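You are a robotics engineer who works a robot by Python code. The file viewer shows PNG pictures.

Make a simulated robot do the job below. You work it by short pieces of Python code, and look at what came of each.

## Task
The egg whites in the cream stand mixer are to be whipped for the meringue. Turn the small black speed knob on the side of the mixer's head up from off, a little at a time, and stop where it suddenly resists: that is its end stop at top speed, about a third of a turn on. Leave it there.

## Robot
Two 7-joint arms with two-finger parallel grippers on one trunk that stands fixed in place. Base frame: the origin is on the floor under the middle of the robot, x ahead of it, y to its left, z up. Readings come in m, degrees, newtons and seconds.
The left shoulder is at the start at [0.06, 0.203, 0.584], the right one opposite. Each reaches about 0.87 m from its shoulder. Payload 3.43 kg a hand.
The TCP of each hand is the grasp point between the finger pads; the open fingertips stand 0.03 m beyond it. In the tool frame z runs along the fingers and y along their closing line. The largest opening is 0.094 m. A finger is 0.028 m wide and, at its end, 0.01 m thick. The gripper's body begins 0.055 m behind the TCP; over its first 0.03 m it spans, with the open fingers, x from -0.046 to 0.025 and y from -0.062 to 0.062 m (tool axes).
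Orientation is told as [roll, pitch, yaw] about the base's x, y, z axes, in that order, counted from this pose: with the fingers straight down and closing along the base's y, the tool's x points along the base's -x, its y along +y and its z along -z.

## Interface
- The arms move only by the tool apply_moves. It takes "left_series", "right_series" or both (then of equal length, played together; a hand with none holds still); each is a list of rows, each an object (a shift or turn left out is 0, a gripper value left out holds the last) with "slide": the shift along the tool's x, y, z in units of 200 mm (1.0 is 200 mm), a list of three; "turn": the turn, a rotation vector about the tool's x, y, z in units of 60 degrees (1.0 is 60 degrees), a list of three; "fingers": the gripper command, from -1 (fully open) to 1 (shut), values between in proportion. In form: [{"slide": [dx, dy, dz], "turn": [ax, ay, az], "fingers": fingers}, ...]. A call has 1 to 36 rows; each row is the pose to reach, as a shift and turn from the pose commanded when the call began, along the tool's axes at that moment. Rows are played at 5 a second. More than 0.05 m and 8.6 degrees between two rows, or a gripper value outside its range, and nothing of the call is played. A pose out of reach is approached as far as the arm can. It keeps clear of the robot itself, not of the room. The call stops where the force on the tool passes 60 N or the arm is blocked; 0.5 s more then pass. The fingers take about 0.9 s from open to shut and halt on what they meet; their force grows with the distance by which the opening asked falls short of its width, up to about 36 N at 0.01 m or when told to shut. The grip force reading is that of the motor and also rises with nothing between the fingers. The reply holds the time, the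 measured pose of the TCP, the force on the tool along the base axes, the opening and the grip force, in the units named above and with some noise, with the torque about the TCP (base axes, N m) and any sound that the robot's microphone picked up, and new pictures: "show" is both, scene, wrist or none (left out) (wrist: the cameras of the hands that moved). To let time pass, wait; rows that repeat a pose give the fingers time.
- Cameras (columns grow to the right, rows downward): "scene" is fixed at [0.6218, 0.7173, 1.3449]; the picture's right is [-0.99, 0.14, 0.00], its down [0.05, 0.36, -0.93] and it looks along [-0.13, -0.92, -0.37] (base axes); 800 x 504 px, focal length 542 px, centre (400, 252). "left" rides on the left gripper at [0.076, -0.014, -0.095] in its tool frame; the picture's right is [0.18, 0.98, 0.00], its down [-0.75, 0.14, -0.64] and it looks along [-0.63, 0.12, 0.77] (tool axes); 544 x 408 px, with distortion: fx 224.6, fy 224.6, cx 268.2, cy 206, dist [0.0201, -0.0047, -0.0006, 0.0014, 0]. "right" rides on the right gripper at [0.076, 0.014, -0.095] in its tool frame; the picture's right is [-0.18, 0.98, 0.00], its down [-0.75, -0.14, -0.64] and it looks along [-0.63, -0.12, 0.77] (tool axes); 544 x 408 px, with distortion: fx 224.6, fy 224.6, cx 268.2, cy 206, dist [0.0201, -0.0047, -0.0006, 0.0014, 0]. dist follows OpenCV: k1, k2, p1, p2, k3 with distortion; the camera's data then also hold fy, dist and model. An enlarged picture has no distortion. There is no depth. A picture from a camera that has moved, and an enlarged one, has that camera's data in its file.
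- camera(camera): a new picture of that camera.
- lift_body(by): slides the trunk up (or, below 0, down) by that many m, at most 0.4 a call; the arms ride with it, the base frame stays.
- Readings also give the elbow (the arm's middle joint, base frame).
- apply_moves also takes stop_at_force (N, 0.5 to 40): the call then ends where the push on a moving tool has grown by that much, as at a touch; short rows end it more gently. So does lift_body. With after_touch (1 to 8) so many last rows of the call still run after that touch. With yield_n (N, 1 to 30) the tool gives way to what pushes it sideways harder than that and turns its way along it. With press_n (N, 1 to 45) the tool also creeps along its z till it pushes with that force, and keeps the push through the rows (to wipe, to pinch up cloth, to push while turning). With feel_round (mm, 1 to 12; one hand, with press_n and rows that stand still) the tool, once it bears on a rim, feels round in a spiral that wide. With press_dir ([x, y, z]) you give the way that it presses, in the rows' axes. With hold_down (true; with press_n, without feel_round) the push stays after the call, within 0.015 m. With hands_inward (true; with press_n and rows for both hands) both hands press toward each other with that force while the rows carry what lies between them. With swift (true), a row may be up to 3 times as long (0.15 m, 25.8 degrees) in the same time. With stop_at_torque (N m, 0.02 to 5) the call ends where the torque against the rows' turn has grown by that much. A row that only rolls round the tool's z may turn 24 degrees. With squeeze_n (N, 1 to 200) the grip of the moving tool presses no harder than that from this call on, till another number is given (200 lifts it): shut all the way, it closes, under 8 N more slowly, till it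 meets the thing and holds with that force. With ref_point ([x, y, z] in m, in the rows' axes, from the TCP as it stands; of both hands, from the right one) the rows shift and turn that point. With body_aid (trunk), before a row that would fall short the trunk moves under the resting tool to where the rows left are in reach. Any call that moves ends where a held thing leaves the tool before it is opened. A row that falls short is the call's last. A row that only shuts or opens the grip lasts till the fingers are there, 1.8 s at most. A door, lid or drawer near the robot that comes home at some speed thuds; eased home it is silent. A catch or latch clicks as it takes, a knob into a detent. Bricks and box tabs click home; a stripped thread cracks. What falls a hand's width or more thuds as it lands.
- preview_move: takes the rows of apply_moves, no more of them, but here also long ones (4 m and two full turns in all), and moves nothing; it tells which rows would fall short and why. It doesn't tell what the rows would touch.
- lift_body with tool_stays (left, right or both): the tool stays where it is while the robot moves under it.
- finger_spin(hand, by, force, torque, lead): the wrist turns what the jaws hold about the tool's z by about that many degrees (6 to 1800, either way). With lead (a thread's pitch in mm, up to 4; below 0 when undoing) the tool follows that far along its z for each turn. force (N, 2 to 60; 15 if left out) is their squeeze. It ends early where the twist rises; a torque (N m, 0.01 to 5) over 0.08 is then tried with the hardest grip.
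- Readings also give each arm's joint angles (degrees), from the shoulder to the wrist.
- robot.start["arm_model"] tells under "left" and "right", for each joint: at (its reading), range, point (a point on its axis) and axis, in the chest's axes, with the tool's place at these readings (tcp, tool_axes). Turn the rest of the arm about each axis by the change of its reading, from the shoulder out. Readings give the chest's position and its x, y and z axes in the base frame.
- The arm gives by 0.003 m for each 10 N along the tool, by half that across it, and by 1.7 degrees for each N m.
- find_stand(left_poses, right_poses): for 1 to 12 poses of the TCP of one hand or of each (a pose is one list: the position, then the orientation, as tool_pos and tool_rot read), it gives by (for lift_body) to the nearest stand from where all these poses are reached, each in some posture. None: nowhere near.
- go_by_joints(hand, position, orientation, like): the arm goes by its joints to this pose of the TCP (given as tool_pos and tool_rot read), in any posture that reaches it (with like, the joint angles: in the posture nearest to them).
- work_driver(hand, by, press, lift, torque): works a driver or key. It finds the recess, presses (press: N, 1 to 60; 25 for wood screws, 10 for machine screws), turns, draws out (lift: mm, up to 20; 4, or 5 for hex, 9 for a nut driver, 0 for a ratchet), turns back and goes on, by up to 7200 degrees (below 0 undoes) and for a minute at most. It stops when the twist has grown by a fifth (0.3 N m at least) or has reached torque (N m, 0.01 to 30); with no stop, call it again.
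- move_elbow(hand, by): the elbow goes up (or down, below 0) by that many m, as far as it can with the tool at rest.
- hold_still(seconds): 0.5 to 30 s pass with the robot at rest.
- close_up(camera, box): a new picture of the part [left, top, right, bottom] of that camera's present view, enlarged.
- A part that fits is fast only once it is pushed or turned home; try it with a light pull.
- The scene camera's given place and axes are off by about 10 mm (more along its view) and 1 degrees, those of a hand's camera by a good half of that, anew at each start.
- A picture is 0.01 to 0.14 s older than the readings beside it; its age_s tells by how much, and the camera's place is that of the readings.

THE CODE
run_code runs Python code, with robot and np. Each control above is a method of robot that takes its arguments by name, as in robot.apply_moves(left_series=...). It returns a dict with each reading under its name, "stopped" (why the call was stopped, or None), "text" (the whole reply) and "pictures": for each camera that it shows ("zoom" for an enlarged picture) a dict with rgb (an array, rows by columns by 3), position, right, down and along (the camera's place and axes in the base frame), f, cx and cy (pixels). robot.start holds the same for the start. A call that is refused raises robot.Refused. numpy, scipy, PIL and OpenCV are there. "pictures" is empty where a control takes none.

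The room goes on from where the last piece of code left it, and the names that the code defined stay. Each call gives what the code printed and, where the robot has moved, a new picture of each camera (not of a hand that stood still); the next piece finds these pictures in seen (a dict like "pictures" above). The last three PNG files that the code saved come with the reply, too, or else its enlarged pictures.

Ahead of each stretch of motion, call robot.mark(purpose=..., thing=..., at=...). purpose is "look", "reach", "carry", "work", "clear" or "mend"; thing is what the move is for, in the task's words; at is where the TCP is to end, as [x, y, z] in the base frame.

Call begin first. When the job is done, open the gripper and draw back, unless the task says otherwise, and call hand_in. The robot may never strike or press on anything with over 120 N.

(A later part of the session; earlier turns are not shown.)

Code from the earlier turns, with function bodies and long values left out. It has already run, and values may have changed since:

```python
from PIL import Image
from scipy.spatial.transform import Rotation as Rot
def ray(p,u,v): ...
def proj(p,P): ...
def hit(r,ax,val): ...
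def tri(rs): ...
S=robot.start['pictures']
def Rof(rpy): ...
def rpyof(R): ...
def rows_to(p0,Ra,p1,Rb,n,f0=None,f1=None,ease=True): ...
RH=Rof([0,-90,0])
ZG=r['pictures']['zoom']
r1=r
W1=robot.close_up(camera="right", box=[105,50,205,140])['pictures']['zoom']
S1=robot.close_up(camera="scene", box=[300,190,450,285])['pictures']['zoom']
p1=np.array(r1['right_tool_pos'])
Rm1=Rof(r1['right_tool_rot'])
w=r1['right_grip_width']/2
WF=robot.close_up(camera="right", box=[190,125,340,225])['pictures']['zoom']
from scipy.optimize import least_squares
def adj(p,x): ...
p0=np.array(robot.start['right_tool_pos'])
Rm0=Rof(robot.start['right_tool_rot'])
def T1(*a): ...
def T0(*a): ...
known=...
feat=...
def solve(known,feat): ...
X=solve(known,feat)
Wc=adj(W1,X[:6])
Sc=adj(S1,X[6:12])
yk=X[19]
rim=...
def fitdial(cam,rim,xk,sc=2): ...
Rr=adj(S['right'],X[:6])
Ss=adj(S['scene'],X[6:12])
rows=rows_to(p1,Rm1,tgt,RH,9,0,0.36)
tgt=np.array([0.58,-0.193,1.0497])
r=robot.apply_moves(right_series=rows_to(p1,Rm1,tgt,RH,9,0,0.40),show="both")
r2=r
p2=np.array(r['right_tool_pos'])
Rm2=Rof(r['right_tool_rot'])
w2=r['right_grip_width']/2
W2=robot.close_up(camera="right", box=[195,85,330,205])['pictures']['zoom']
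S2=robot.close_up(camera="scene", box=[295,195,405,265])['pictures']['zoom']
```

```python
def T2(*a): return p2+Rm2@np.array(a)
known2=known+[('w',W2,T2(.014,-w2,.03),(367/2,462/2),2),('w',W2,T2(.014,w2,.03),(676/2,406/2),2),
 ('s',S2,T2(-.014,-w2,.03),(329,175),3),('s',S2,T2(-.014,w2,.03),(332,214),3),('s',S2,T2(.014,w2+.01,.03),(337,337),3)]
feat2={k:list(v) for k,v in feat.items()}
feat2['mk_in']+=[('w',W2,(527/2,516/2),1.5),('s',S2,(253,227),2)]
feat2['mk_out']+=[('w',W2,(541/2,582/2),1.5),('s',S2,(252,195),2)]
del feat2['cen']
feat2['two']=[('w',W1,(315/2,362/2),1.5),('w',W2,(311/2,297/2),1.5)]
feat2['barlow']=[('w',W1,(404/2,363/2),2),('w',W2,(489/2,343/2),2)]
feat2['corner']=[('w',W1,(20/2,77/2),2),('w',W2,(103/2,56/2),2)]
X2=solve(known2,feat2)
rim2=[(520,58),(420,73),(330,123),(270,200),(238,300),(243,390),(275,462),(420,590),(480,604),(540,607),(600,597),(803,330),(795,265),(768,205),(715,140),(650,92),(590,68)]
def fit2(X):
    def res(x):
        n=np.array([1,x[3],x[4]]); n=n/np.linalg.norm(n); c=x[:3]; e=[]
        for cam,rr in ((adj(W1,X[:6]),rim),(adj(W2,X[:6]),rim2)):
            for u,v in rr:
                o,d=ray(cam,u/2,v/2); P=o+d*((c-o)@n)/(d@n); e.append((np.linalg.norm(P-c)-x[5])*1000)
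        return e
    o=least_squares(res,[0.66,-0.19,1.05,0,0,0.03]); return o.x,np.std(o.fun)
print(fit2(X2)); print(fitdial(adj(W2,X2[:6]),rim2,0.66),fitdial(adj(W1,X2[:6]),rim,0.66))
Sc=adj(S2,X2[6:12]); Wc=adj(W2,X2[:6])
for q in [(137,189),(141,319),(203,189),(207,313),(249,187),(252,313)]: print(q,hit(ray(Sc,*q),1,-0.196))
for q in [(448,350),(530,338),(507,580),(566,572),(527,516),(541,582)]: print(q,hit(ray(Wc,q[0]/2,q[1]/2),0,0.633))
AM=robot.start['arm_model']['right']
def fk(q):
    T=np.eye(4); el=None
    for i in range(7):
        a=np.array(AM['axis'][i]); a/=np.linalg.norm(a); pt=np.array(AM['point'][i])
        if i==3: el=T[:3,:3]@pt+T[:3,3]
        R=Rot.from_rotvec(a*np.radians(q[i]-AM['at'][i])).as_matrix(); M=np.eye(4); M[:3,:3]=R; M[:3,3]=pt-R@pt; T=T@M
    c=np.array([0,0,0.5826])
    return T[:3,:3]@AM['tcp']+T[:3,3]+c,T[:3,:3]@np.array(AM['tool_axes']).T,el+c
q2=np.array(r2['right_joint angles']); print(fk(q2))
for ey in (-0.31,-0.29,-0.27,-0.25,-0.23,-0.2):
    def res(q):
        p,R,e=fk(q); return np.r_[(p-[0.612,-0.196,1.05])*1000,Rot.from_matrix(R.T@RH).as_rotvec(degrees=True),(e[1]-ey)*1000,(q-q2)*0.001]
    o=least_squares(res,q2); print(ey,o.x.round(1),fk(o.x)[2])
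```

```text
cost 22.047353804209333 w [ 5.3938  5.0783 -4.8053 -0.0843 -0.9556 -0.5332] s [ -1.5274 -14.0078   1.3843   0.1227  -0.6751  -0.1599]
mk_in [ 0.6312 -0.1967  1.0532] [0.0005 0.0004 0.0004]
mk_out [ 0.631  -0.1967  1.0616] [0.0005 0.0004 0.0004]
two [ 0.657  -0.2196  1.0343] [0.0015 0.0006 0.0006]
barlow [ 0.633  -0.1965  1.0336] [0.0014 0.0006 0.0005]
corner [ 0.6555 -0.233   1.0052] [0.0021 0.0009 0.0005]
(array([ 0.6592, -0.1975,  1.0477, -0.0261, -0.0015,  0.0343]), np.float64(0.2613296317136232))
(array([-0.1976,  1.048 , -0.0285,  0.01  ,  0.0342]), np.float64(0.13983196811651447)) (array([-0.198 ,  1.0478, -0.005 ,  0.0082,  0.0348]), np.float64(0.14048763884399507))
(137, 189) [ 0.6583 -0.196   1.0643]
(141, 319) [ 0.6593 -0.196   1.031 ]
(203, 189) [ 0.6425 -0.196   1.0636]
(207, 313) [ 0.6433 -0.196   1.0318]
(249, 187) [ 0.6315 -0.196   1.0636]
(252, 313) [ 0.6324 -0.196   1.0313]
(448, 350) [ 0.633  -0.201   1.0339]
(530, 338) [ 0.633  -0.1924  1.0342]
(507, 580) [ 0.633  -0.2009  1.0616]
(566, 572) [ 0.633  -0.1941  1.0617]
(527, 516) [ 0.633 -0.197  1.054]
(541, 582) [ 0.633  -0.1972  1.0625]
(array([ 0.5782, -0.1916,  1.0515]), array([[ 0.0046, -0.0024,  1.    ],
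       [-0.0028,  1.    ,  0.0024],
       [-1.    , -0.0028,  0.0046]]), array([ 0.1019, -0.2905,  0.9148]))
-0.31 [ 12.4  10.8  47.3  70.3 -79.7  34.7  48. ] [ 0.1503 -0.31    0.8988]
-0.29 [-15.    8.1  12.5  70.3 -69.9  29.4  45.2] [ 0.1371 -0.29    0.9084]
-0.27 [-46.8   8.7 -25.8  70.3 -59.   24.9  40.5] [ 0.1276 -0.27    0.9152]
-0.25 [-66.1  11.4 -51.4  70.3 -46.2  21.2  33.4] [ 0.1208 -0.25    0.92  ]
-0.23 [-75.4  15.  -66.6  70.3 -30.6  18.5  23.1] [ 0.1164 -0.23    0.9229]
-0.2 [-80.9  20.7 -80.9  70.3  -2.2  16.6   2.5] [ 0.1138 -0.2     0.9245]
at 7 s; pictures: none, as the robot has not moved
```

```python
RG=Rot.from_euler('z',-0.4,degrees=True).as_matrix()@RH
tgt=np.array([0.6105,-0.1970,1.0478])
robot.mark(purpose="reach",thing="speed knob",at=list(tgt))
r=robot.apply_moves(right_series=rows_to(p2,Rm2,tgt,RG,6,0.40,0.58),stop_at_force=6,show="both"); r3=r
def brief(r):
    print('\n'.join(l for l in r['text'].split('\n') if not l.startswith(('left_','chest','trunk'))),'\nstopped:',r['stopped'])
brief(r)
p3=np.array(r['right_tool_pos']); Rm3=Rof(r['right_tool_rot']); w3=r['right_grip_width']/2
print(Rm3)
def looks():
    W=robot.close_up(camera="right", box=[195,95,335,220])['pictures']['zoom']
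    Image.fromarray(W['rgb']).resize((1088,820),Image.LANCZOS).save('z1.png')
    S_=robot.close_up(camera="scene", box=[295,195,405,265])['pictures']['zoom']
    Image.fromarray(S_['rgb']).save('z2.png'); return W,S_
W3,S3=looks()
```

```text
clock: 8.9
right_tool_pos: [0.6091, -0.1955, 1.0497]
right_tool_rot: [-162.4, -89.7, 162.0]
right_wrist_force: [-1.0, -0.5, 0.7]
right_ft_torque: [-0.01, 0.01, 0.01]
right_grip_width: 0.0187
right_finger_force: 0.0
right_joint angles: [-49.1, 7.9, -27.4, 71.3, -61.8, 25.2, 42.8]
right_elbow: [0.1241, -0.2716, 0.9157]
right joints allow a turn about the tool's z of: [210.0, -210.0] 
stopped: None
[[ 0.005   0.007   1.    ]
 [-0.0016  1.     -0.007 ]
 [-1.     -0.0016  0.005 ]]
at 9 s; pictures: scene, right, z1.png, z2.png
```

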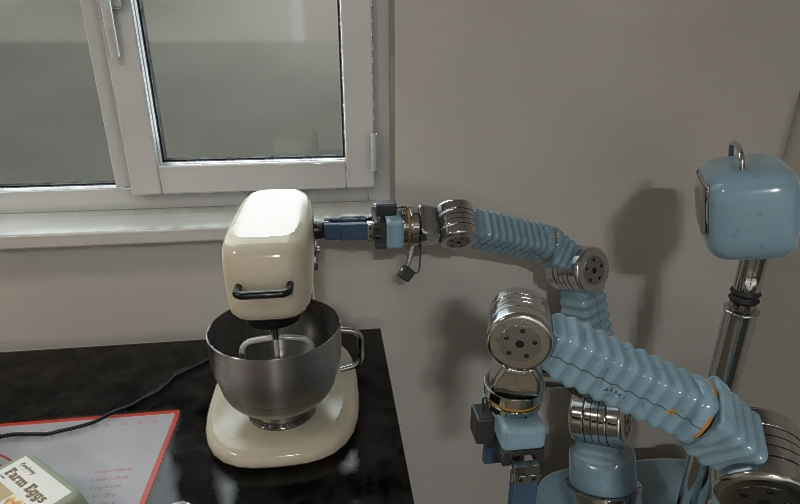

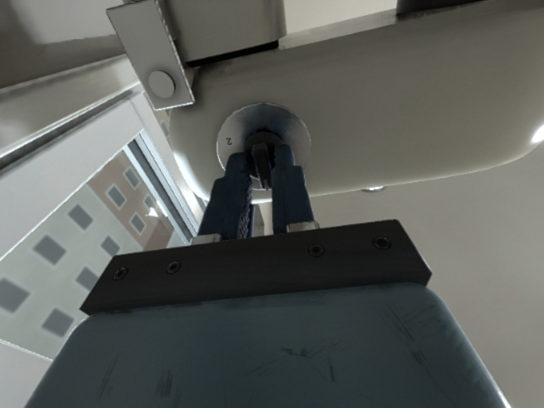

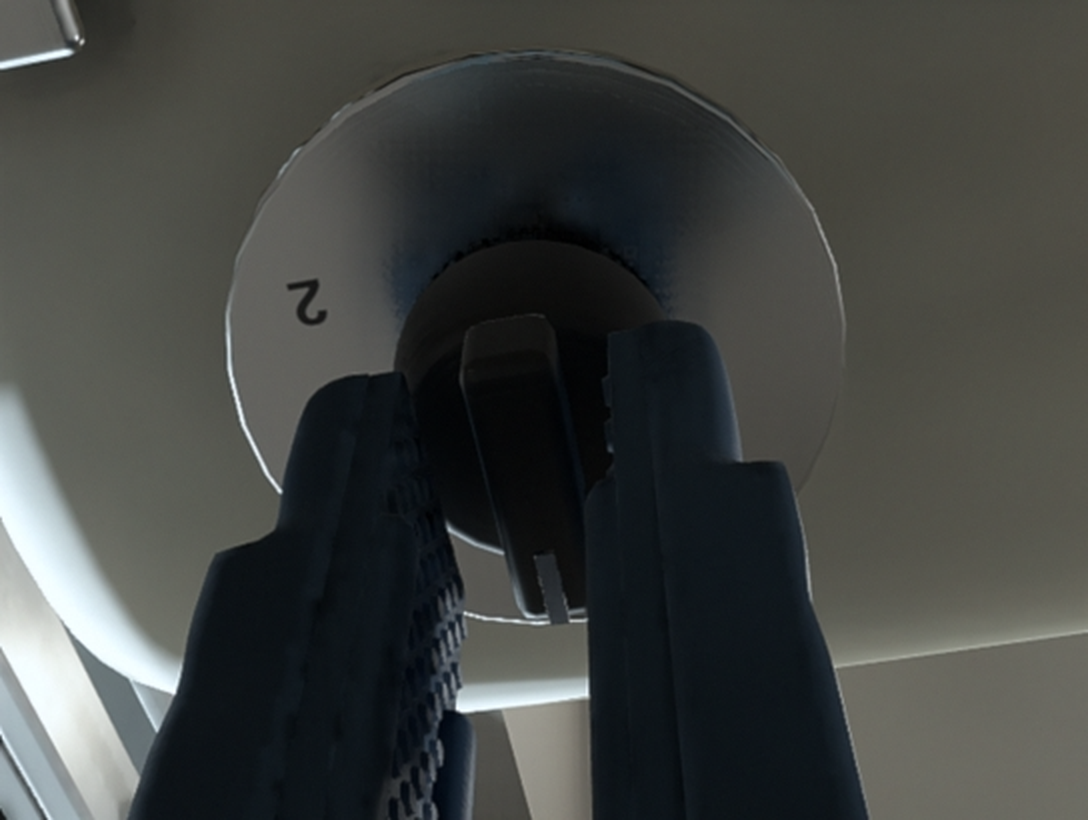

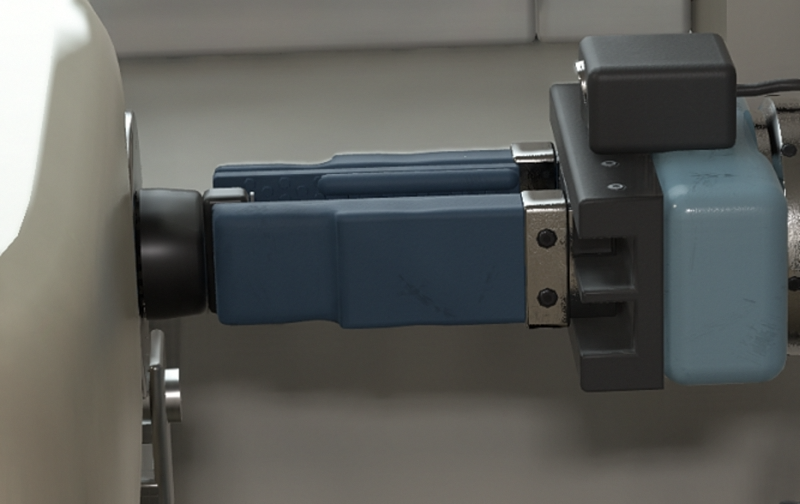

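```python
robot.mark(purpose="reach",thing="speed knob",at=[0.6096,-0.1951,1.0484])
sl=list(np.array([0.0013,0.0004,0.0005])/0.2)
r=robot.apply_moves(right_series=[{'slide':sl,'fingers':1},{'slide':sl,'fingers':1},{'slide':sl,'fingers':1}],squeeze_n=16,show="both"); r4=r
brief(r); W4,S4=looks()
```

```text
clock: 9.8
right_tool_pos: [0.612, -0.1936, 1.0475]
right_tool_rot: [-173.3, -89.9, 173.0]
right_wrist_force: [-0.4, 0.3, 0.1]
right_mean force: [0.04, 0.51, -0.17]
right_ft_torque: [0.06, -0.03, 0.04]
right_grip_width: 0.0088
right_finger_force: 13.2
right_joint angles: [-49.0, 8.0, -27.4, 71.4, -61.5, 25.0, 42.8]
right_elbow: [0.1242, -0.2685, 0.9174]
right joints allow a turn about the tool's z of: [210.0, -210.0] 
stopped: None
at 10 s; pictures: scene, right, z1.png, z2.png
```

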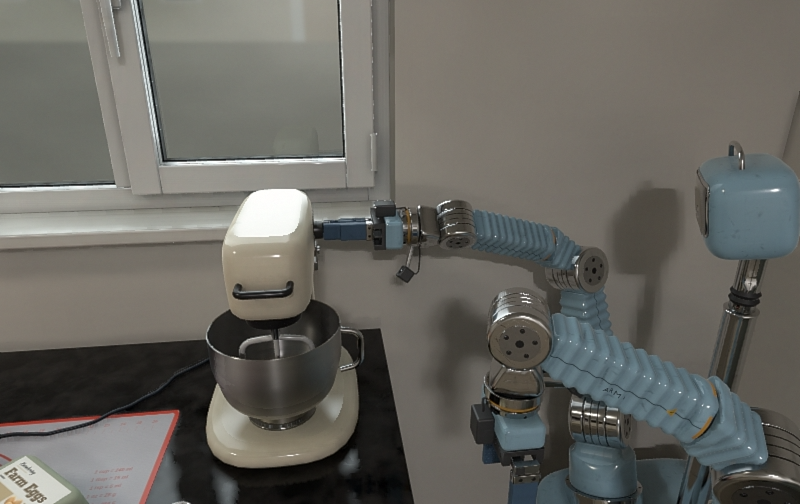

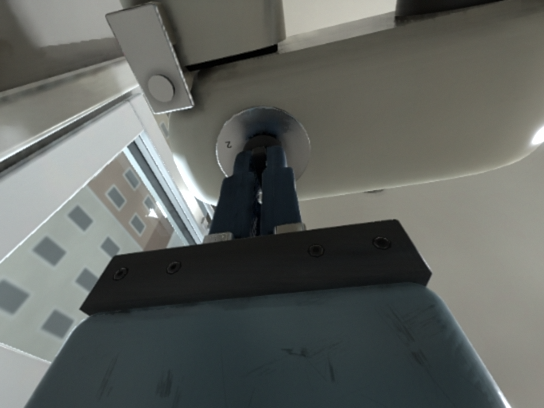

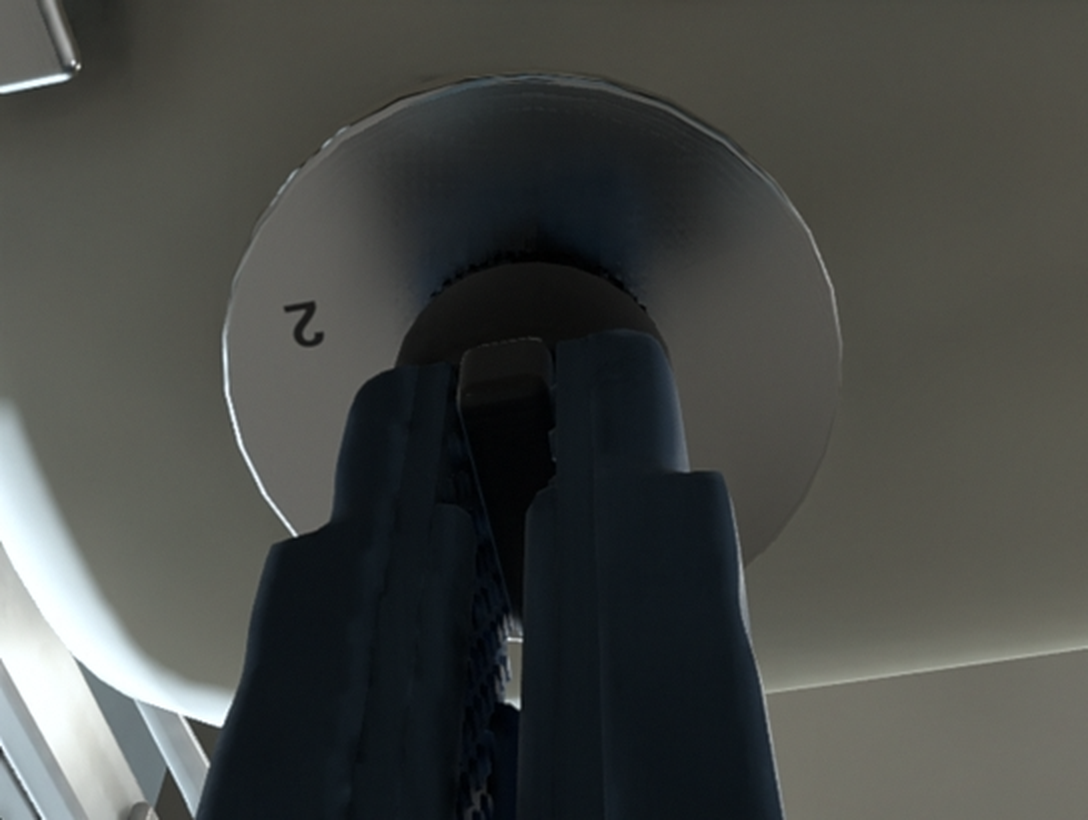

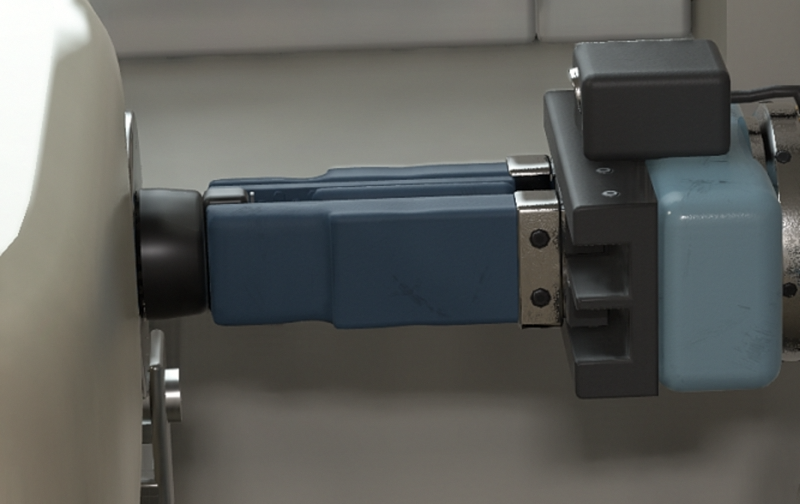

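```python
Rg0=Rof(r4['right_tool_rot'])
def ang(r): return Rot.from_matrix(Rg0.T@Rof(r['right_tool_rot'])).as_rotvec(degrees=True)
def turn(deg,n,tq,show="none"):
    r=robot.apply_moves(right_series=[{'turn':[0,0,deg*(i+1)/n/60]} for i in range(n)],stop_at_torque=tq,show=show)
    brief(r); print('angle',ang(r)); return r
robot.mark(purpose="work",thing="speed knob",at=list(r4['right_tool_pos']))
r=turn(30,10,0.2); _=looks()
```

```text
clock: 12.2
right_tool_pos: [0.6119, -0.1936, 1.0476]
right_tool_rot: [90.0, -60.0, -90.2]
right_wrist_force: [3.2, 1.6, 0.4]
right_ft_torque: [0.03, -0.06, 0.03]
right_grip_width: 0.0089
right_finger_force: 14.4
right_joint angles: [-50.6, 8.1, -29.5, 71.2, -60.1, 24.9, 71.7]
right_elbow: [0.1247, -0.2675, 0.9151]
right joints allow a turn about the tool's z of: [180.0, -240.0] 
stopped: None
angle [-0.0717  0.1232 30.0117]
at 12 s; pictures: scene, right, z1.png, z2.png
```

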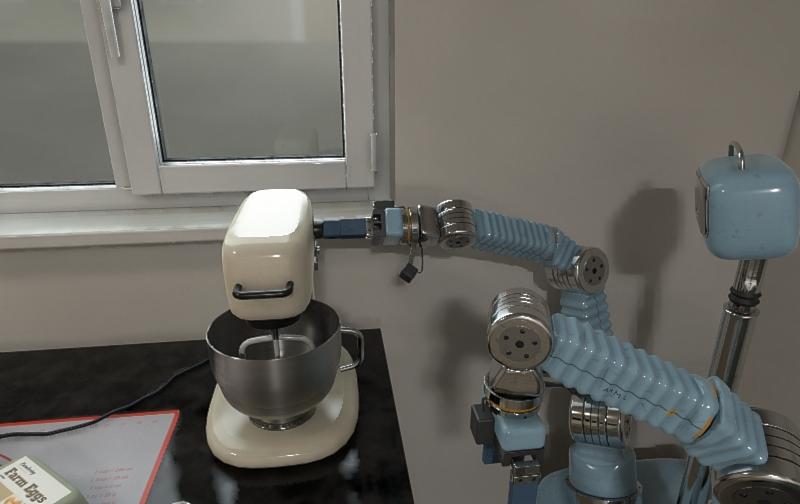

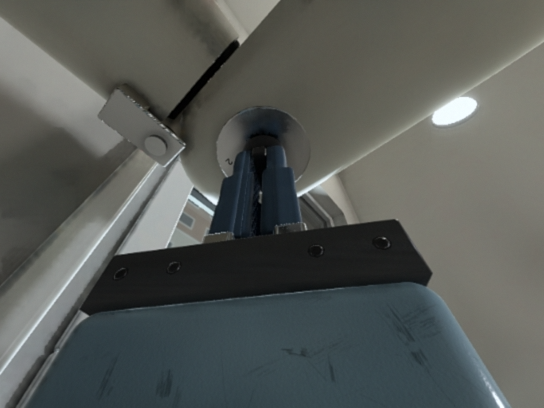

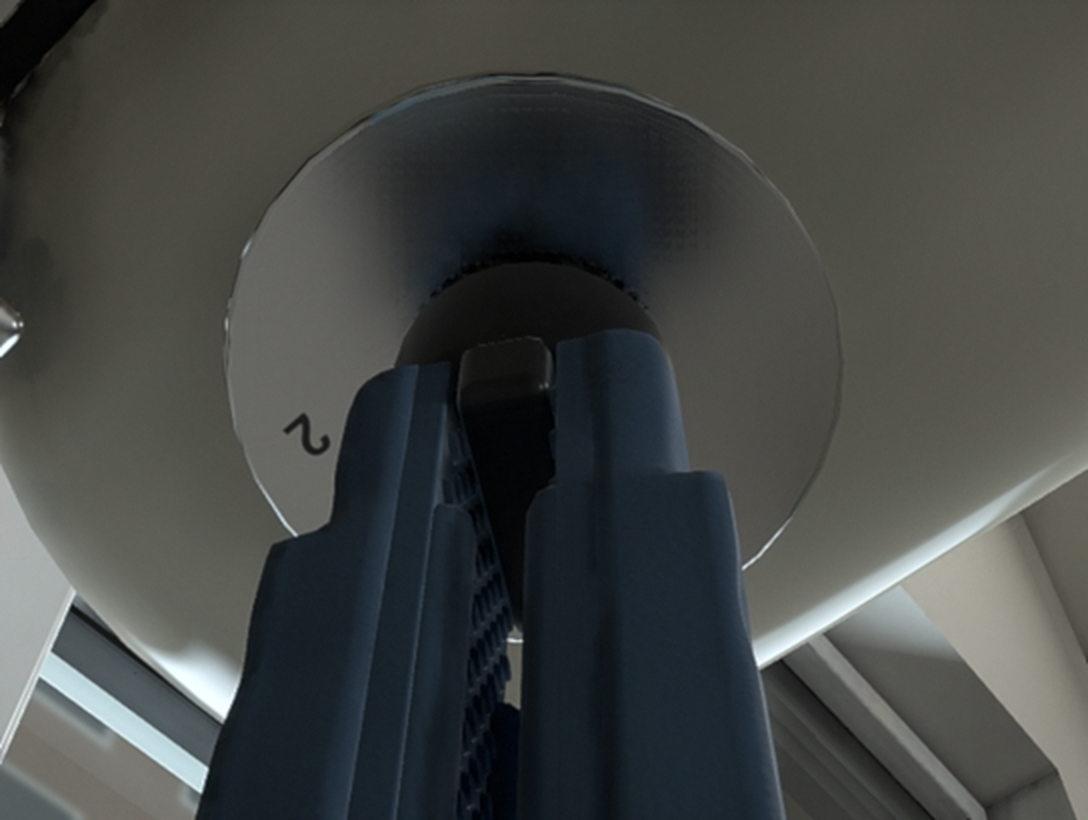

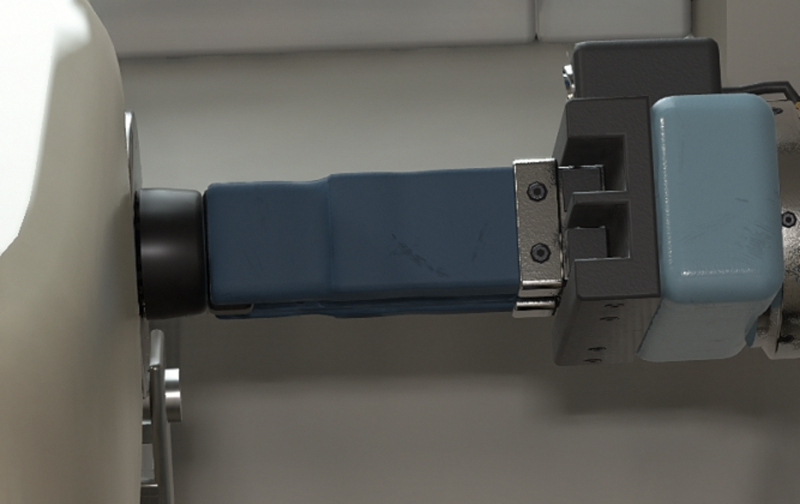

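```python
robot.mark(purpose="work",thing="speed knob",at=list(r4['right_tool_pos']))
for d,n in ((30,10),(25,9),(20,8)):
    r=turn(d,n,0.2)
    if r['stopped'] or abs(r['right_ft_torque'][0])>0.15 or np.linalg.norm(r['right_wrist_force'])>10: break
_=looks()
```

```text
clock: 14.6
right_tool_pos: [0.6118, -0.1936, 1.0477]
right_tool_rot: [90.1, -30.0, -90.3]
right_wrist_force: [3.1, 3.0, -1.2]
right_ft_torque: [-0.01, 0.04, 0.18]
right_grip_width: 0.0089
right_finger_force: 14.1
right_joint angles: [-58.0, 8.8, -38.6, 71.2, -56.8, 23.8, 100.2]
right_elbow: [0.1181, -0.2641, 0.9175]
right joints allow a turn about the tool's z of: [150.0, -270.0]
heard: click 
stopped: None
angle [-0.0387  0.0377 60.0117]
clock: 16.9
right_tool_pos: [0.6118, -0.1935, 1.0478]
right_tool_rot: [90.1, -4.9, -90.3]
right_wrist_force: [-1.3, 0.3, -0.3]
right_ft_torque: [0.02, 0.01, 0.01]
right_grip_width: 0.0089
right_finger_force: 15.0
right_joint angles: [-60.2, 9.3, -41.5, 71.1, -55.5, 23.5, 124.7]
right_elbow: [0.124, -0.2631, 0.9169]
right joints allow a turn about the tool's z of: [130.0, -300.0] 
stopped: None
angle [-0.0071  0.0061 85.1117]
clock: 18.8
right_tool_pos: [0.6118, -0.1936, 1.0478]
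right_tool_rot: [90.0, 14.7, -90.0]
right_wrist_force: [0.2, 2.1, -0.1]
right_ft_torque: [0.0, 0.15, 0.01]
right_grip_width: 0.0088
right_finger_force: 14.4
right_joint angles: [-62.0, 9.5, -44.0, 71.1, -53.9, 23.0, 143.2]
right_elbow: [0.1205, -0.2606, 0.9176]
right joints allow a turn about the tool's z of: [110.0, -320.0] 
stopped: None
angle [ -0.1208   0.3441 104.7116]
at 19 s; pictures: scene, right, z1.png, z2.png
```

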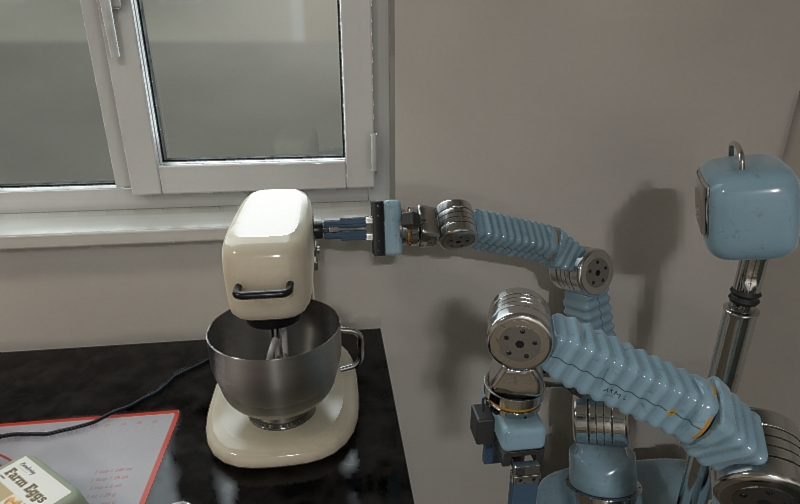

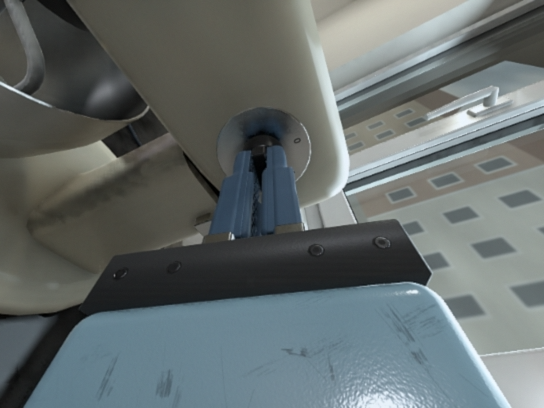

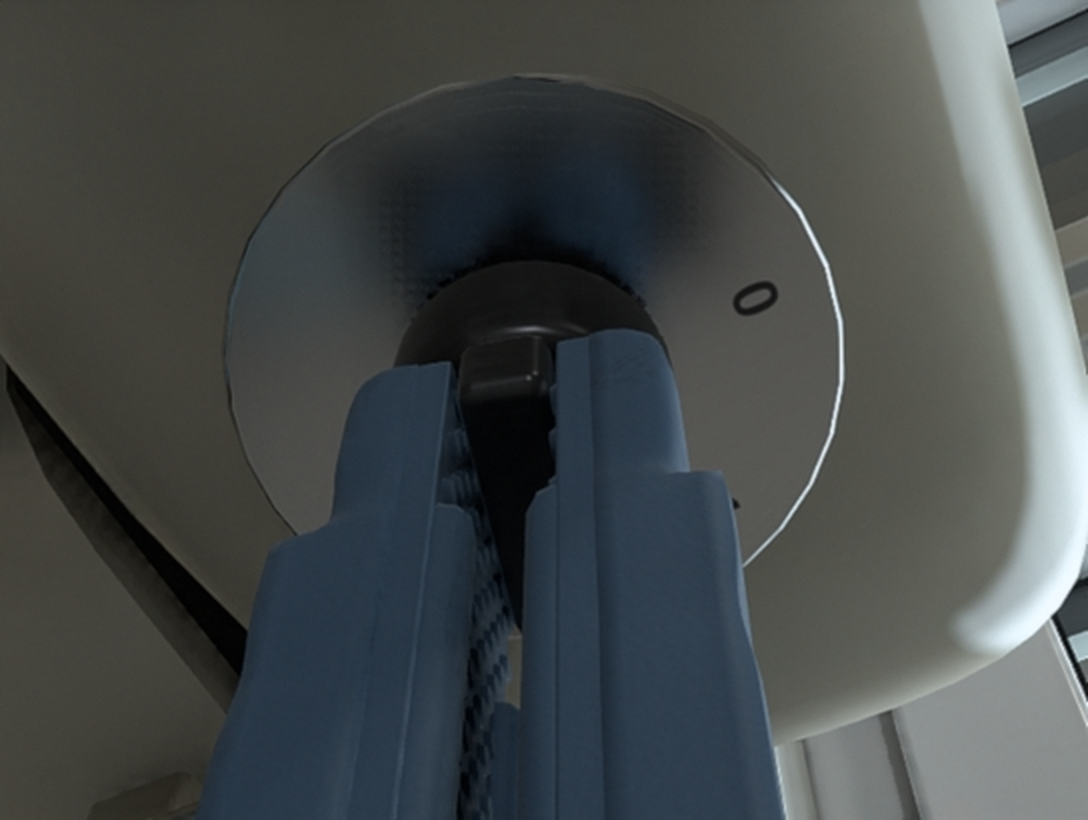

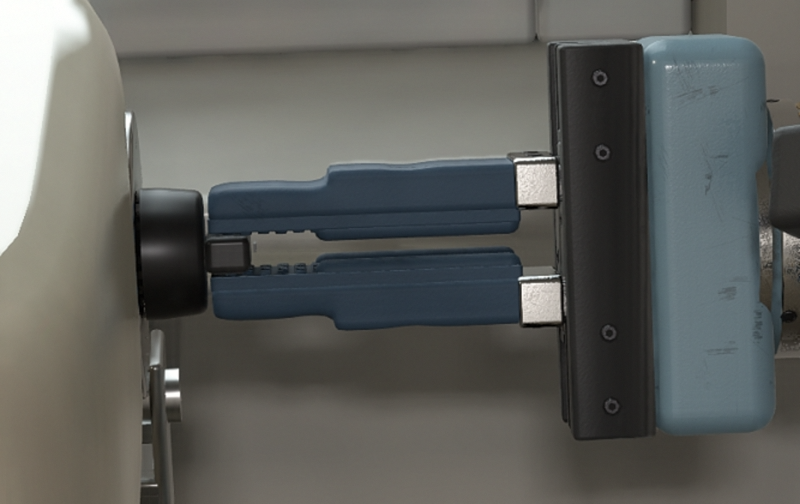

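```python
robot.mark(purpose="work",thing="speed knob",at=list(r4['right_tool_pos']))
for d,n in ((10,6),(6,6),(3,4)):
    r=turn(d,n,0.12)
    if r['stopped'] or r['right_ft_torque'][0]<-0.1 or np.linalg.norm(r['right_wrist_force'])>10: break
_=looks()
```

```text
clock: 20.9
right_tool_pos: [0.6118, -0.1936, 1.0478]
right_tool_rot: [90.1, 24.8, -90.1]
right_wrist_force: [4.5, 4.7, -0.1]
right_ft_torque: [0.02, 0.08, 0.01]
right_grip_width: 0.0088
right_finger_force: 14.9
right_joint angles: [-63.3, 9.6, -45.6, 71.2, -53.7, 22.7, 153.4]
right_elbow: [0.1207, -0.259, 0.9182]
right joints allow a turn about the tool's z of: [100.0, -330.0] 
stopped: None
angle [ -0.0927   0.1638 114.8119]
clock: 22.7
right_tool_pos: [0.6117, -0.1936, 1.0478]
right_tool_rot: [89.9, 30.0, -90.2]
right_wrist_force: [0.7, 2.5, 0.2]
right_ft_torque: [-0.04, 0.02, 0.01]
right_grip_width: 0.0088
right_finger_force: 14.5
right_joint angles: [-63.5, 9.8, -46.0, 71.0, -52.5, 22.8, 157.5]
right_elbow: [0.1232, -0.2592, 0.9181]
right joints allow a turn about the tool's z of: [90.0, -330.0]
heard: click
stopped in row 6 (right hand): the torque grew by the amount asked; the commanded pose is now the measured one 
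stopped: stopped in row 6 (right hand): the torque grew by the amount asked; the commanded pose is now the measured one
angle [  0.104    0.2695 120.0115]
at 23 s; pictures: scene, right, z1.png, z2.png
```

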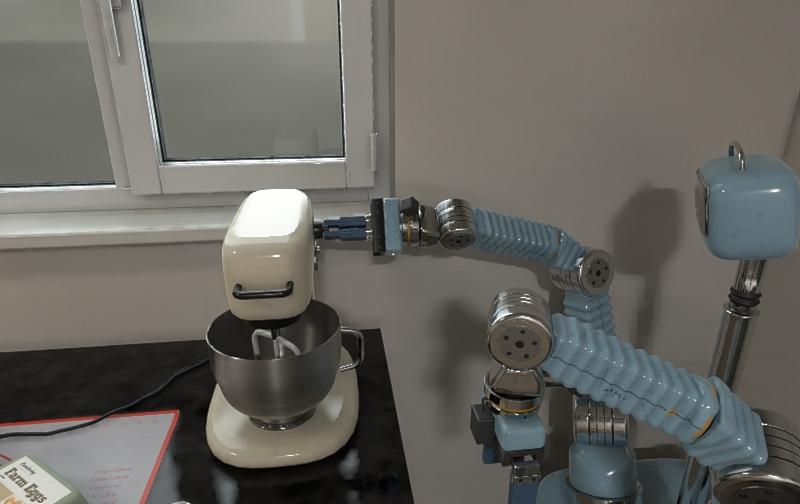

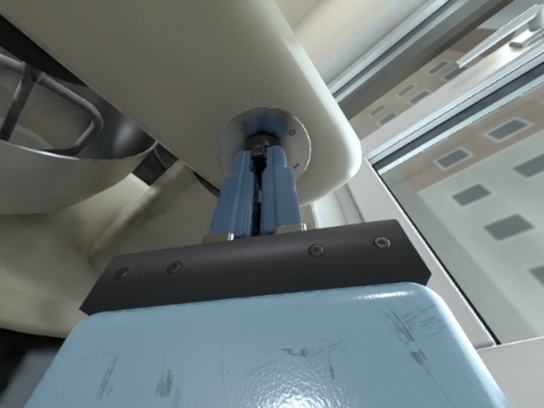

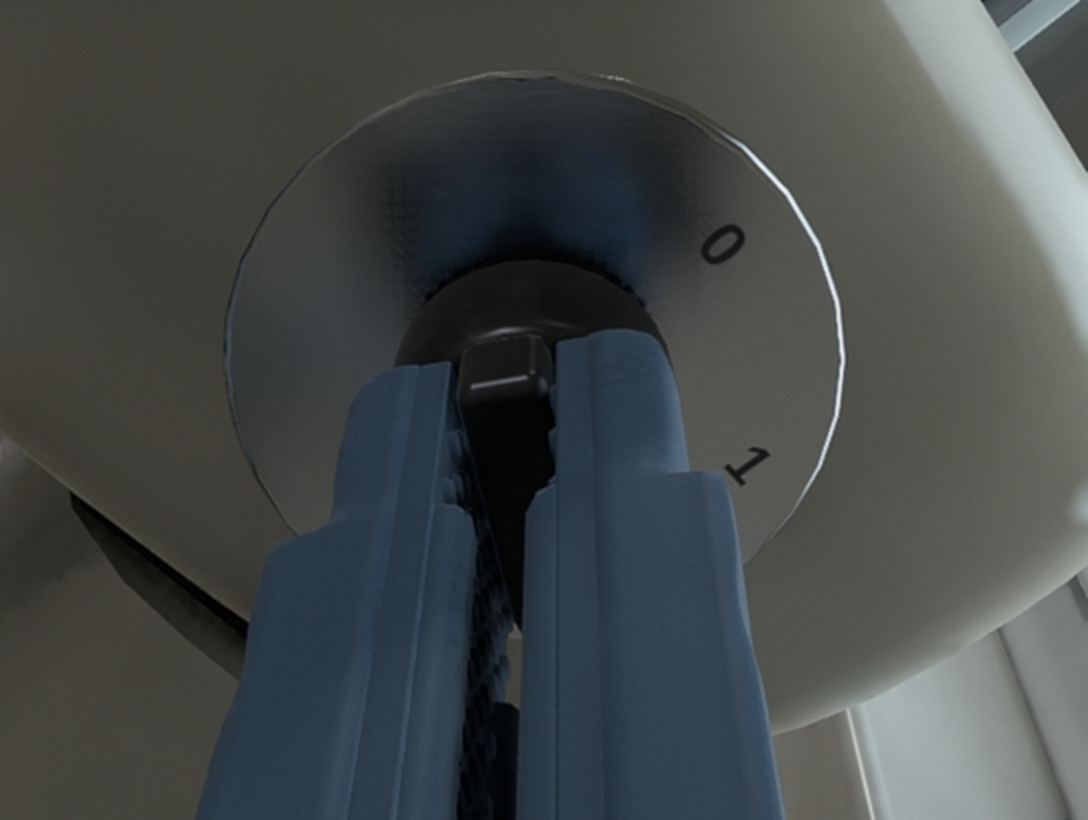

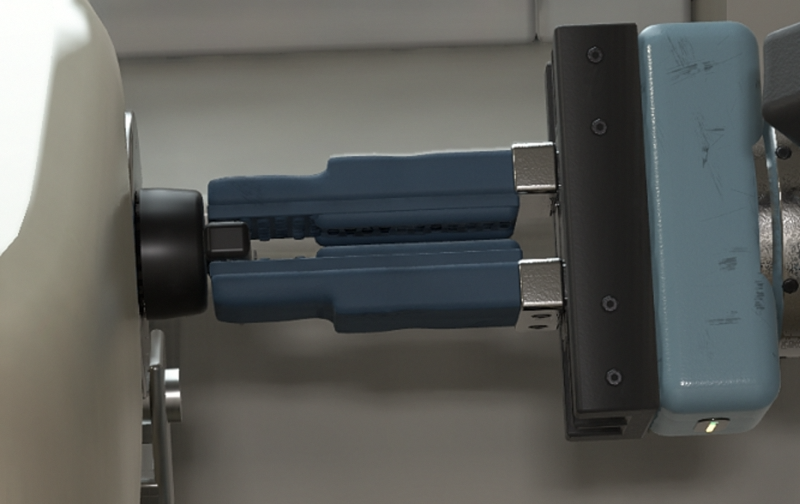

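```python
pn=np.array(r['right_tool_pos']); Rn=Rof(r['right_tool_rot'])
robot.mark(purpose="clear",thing="speed knob",at=list(pn+Rn@[0,0,-0.11]))
rows=[{'fingers':0.45}]
for d,f in zip((0.006,0.018,0.036,0.058,0.08,0.098,0.11),(0.35,0.15,-0.15,-0.5,-0.8,-1,-1)):
    rows.append({'slide':[0,0,-d/0.2],'fingers':f})
r=robot.apply_moves(right_series=rows,show="both"); brief(r)
W=robot.close_up(camera="right", box=[215,70,305,150])['pictures']['zoom']
Image.fromarray(W['rgb']).resize((1088,820),Image.LANCZOS).save('z1.png')
Sx=robot.close_up(camera="scene", box=[180,170,420,480])['pictures']['zoom']
Image.fromarray(Sx['rgb']).save('z2.png')
```

```text
clock: 26.0
right_tool_pos: [0.5003, -0.196, 1.0472]
right_tool_rot: [90.2, 30.1, -90.2]
right_wrist_force: [0.7, 0.4, 0.2]
right_ft_torque: [-0.05, 0.0, 0.01]
right_grip_width: 0.094
right_finger_force: 0.0
right_joint angles: [-13.8, -9.6, 17.6, 89.6, -72.6, 33.0, 172.6]
right_elbow: [0.0356, -0.3164, 0.9085]
right joints allow a turn about the tool's z of: [0.0, -340.0] 
stopped: None
at 26 s; pictures: scene, right, z1.png, z2.png
```

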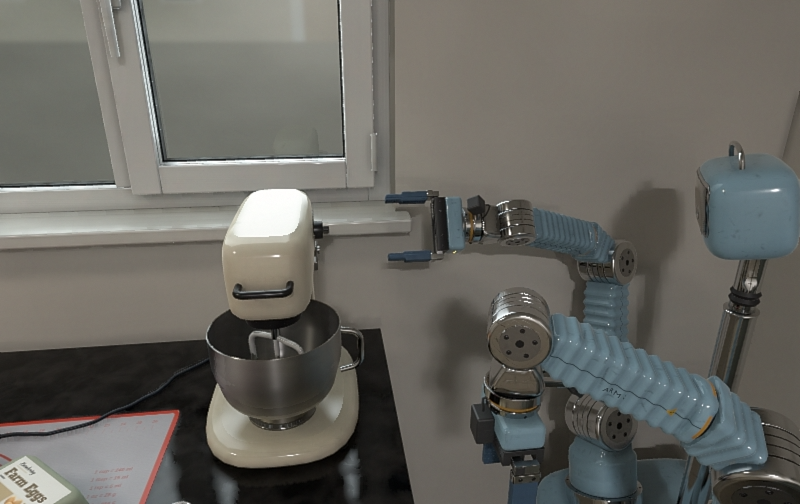

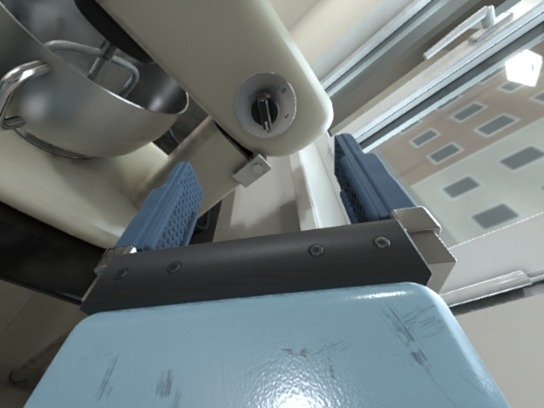

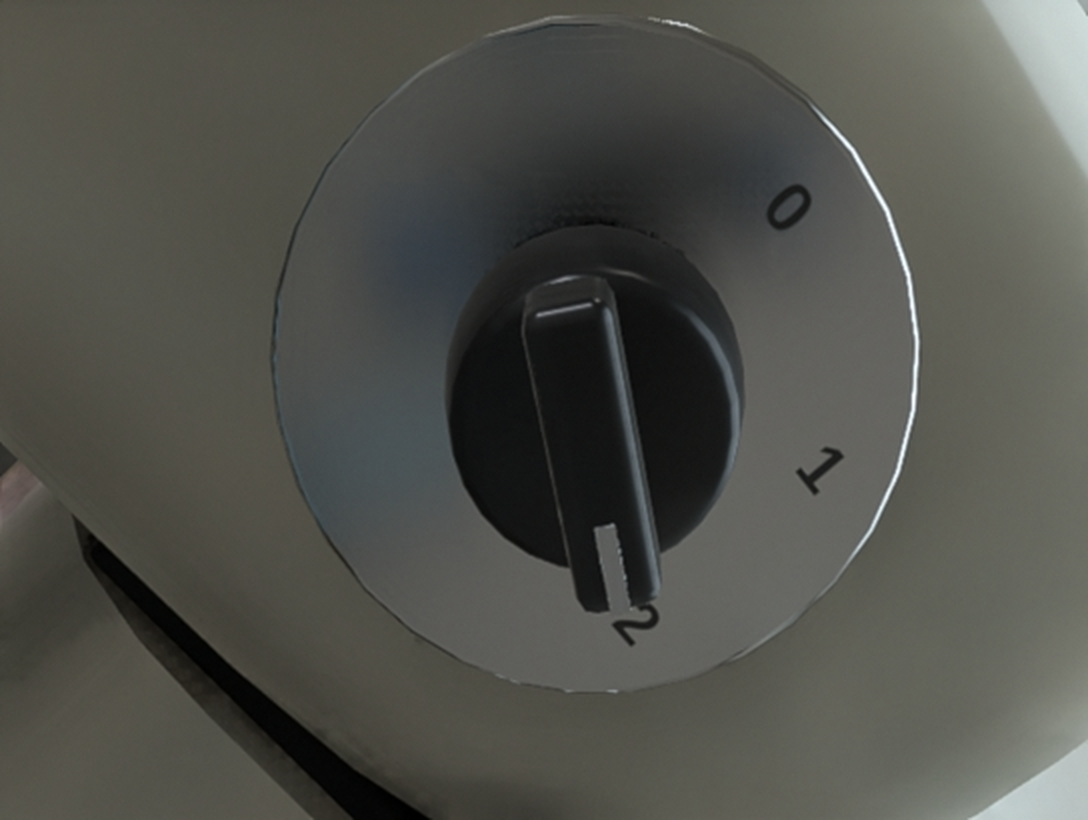

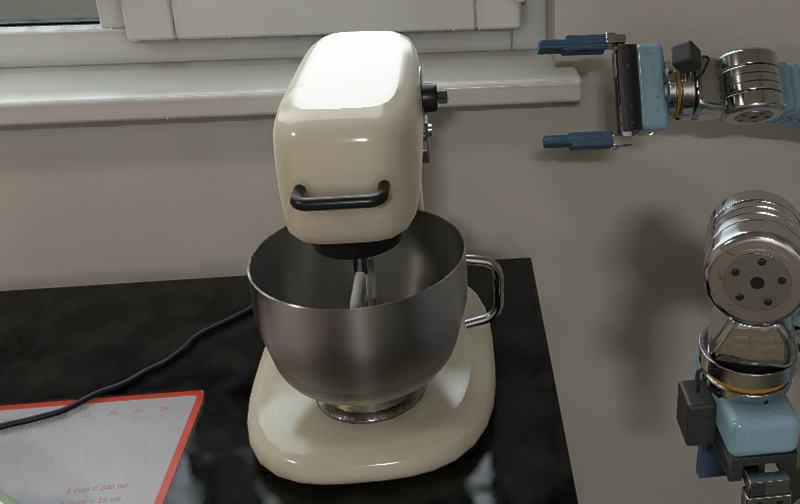

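Request:
hand_in()

```text
Handed in.
```

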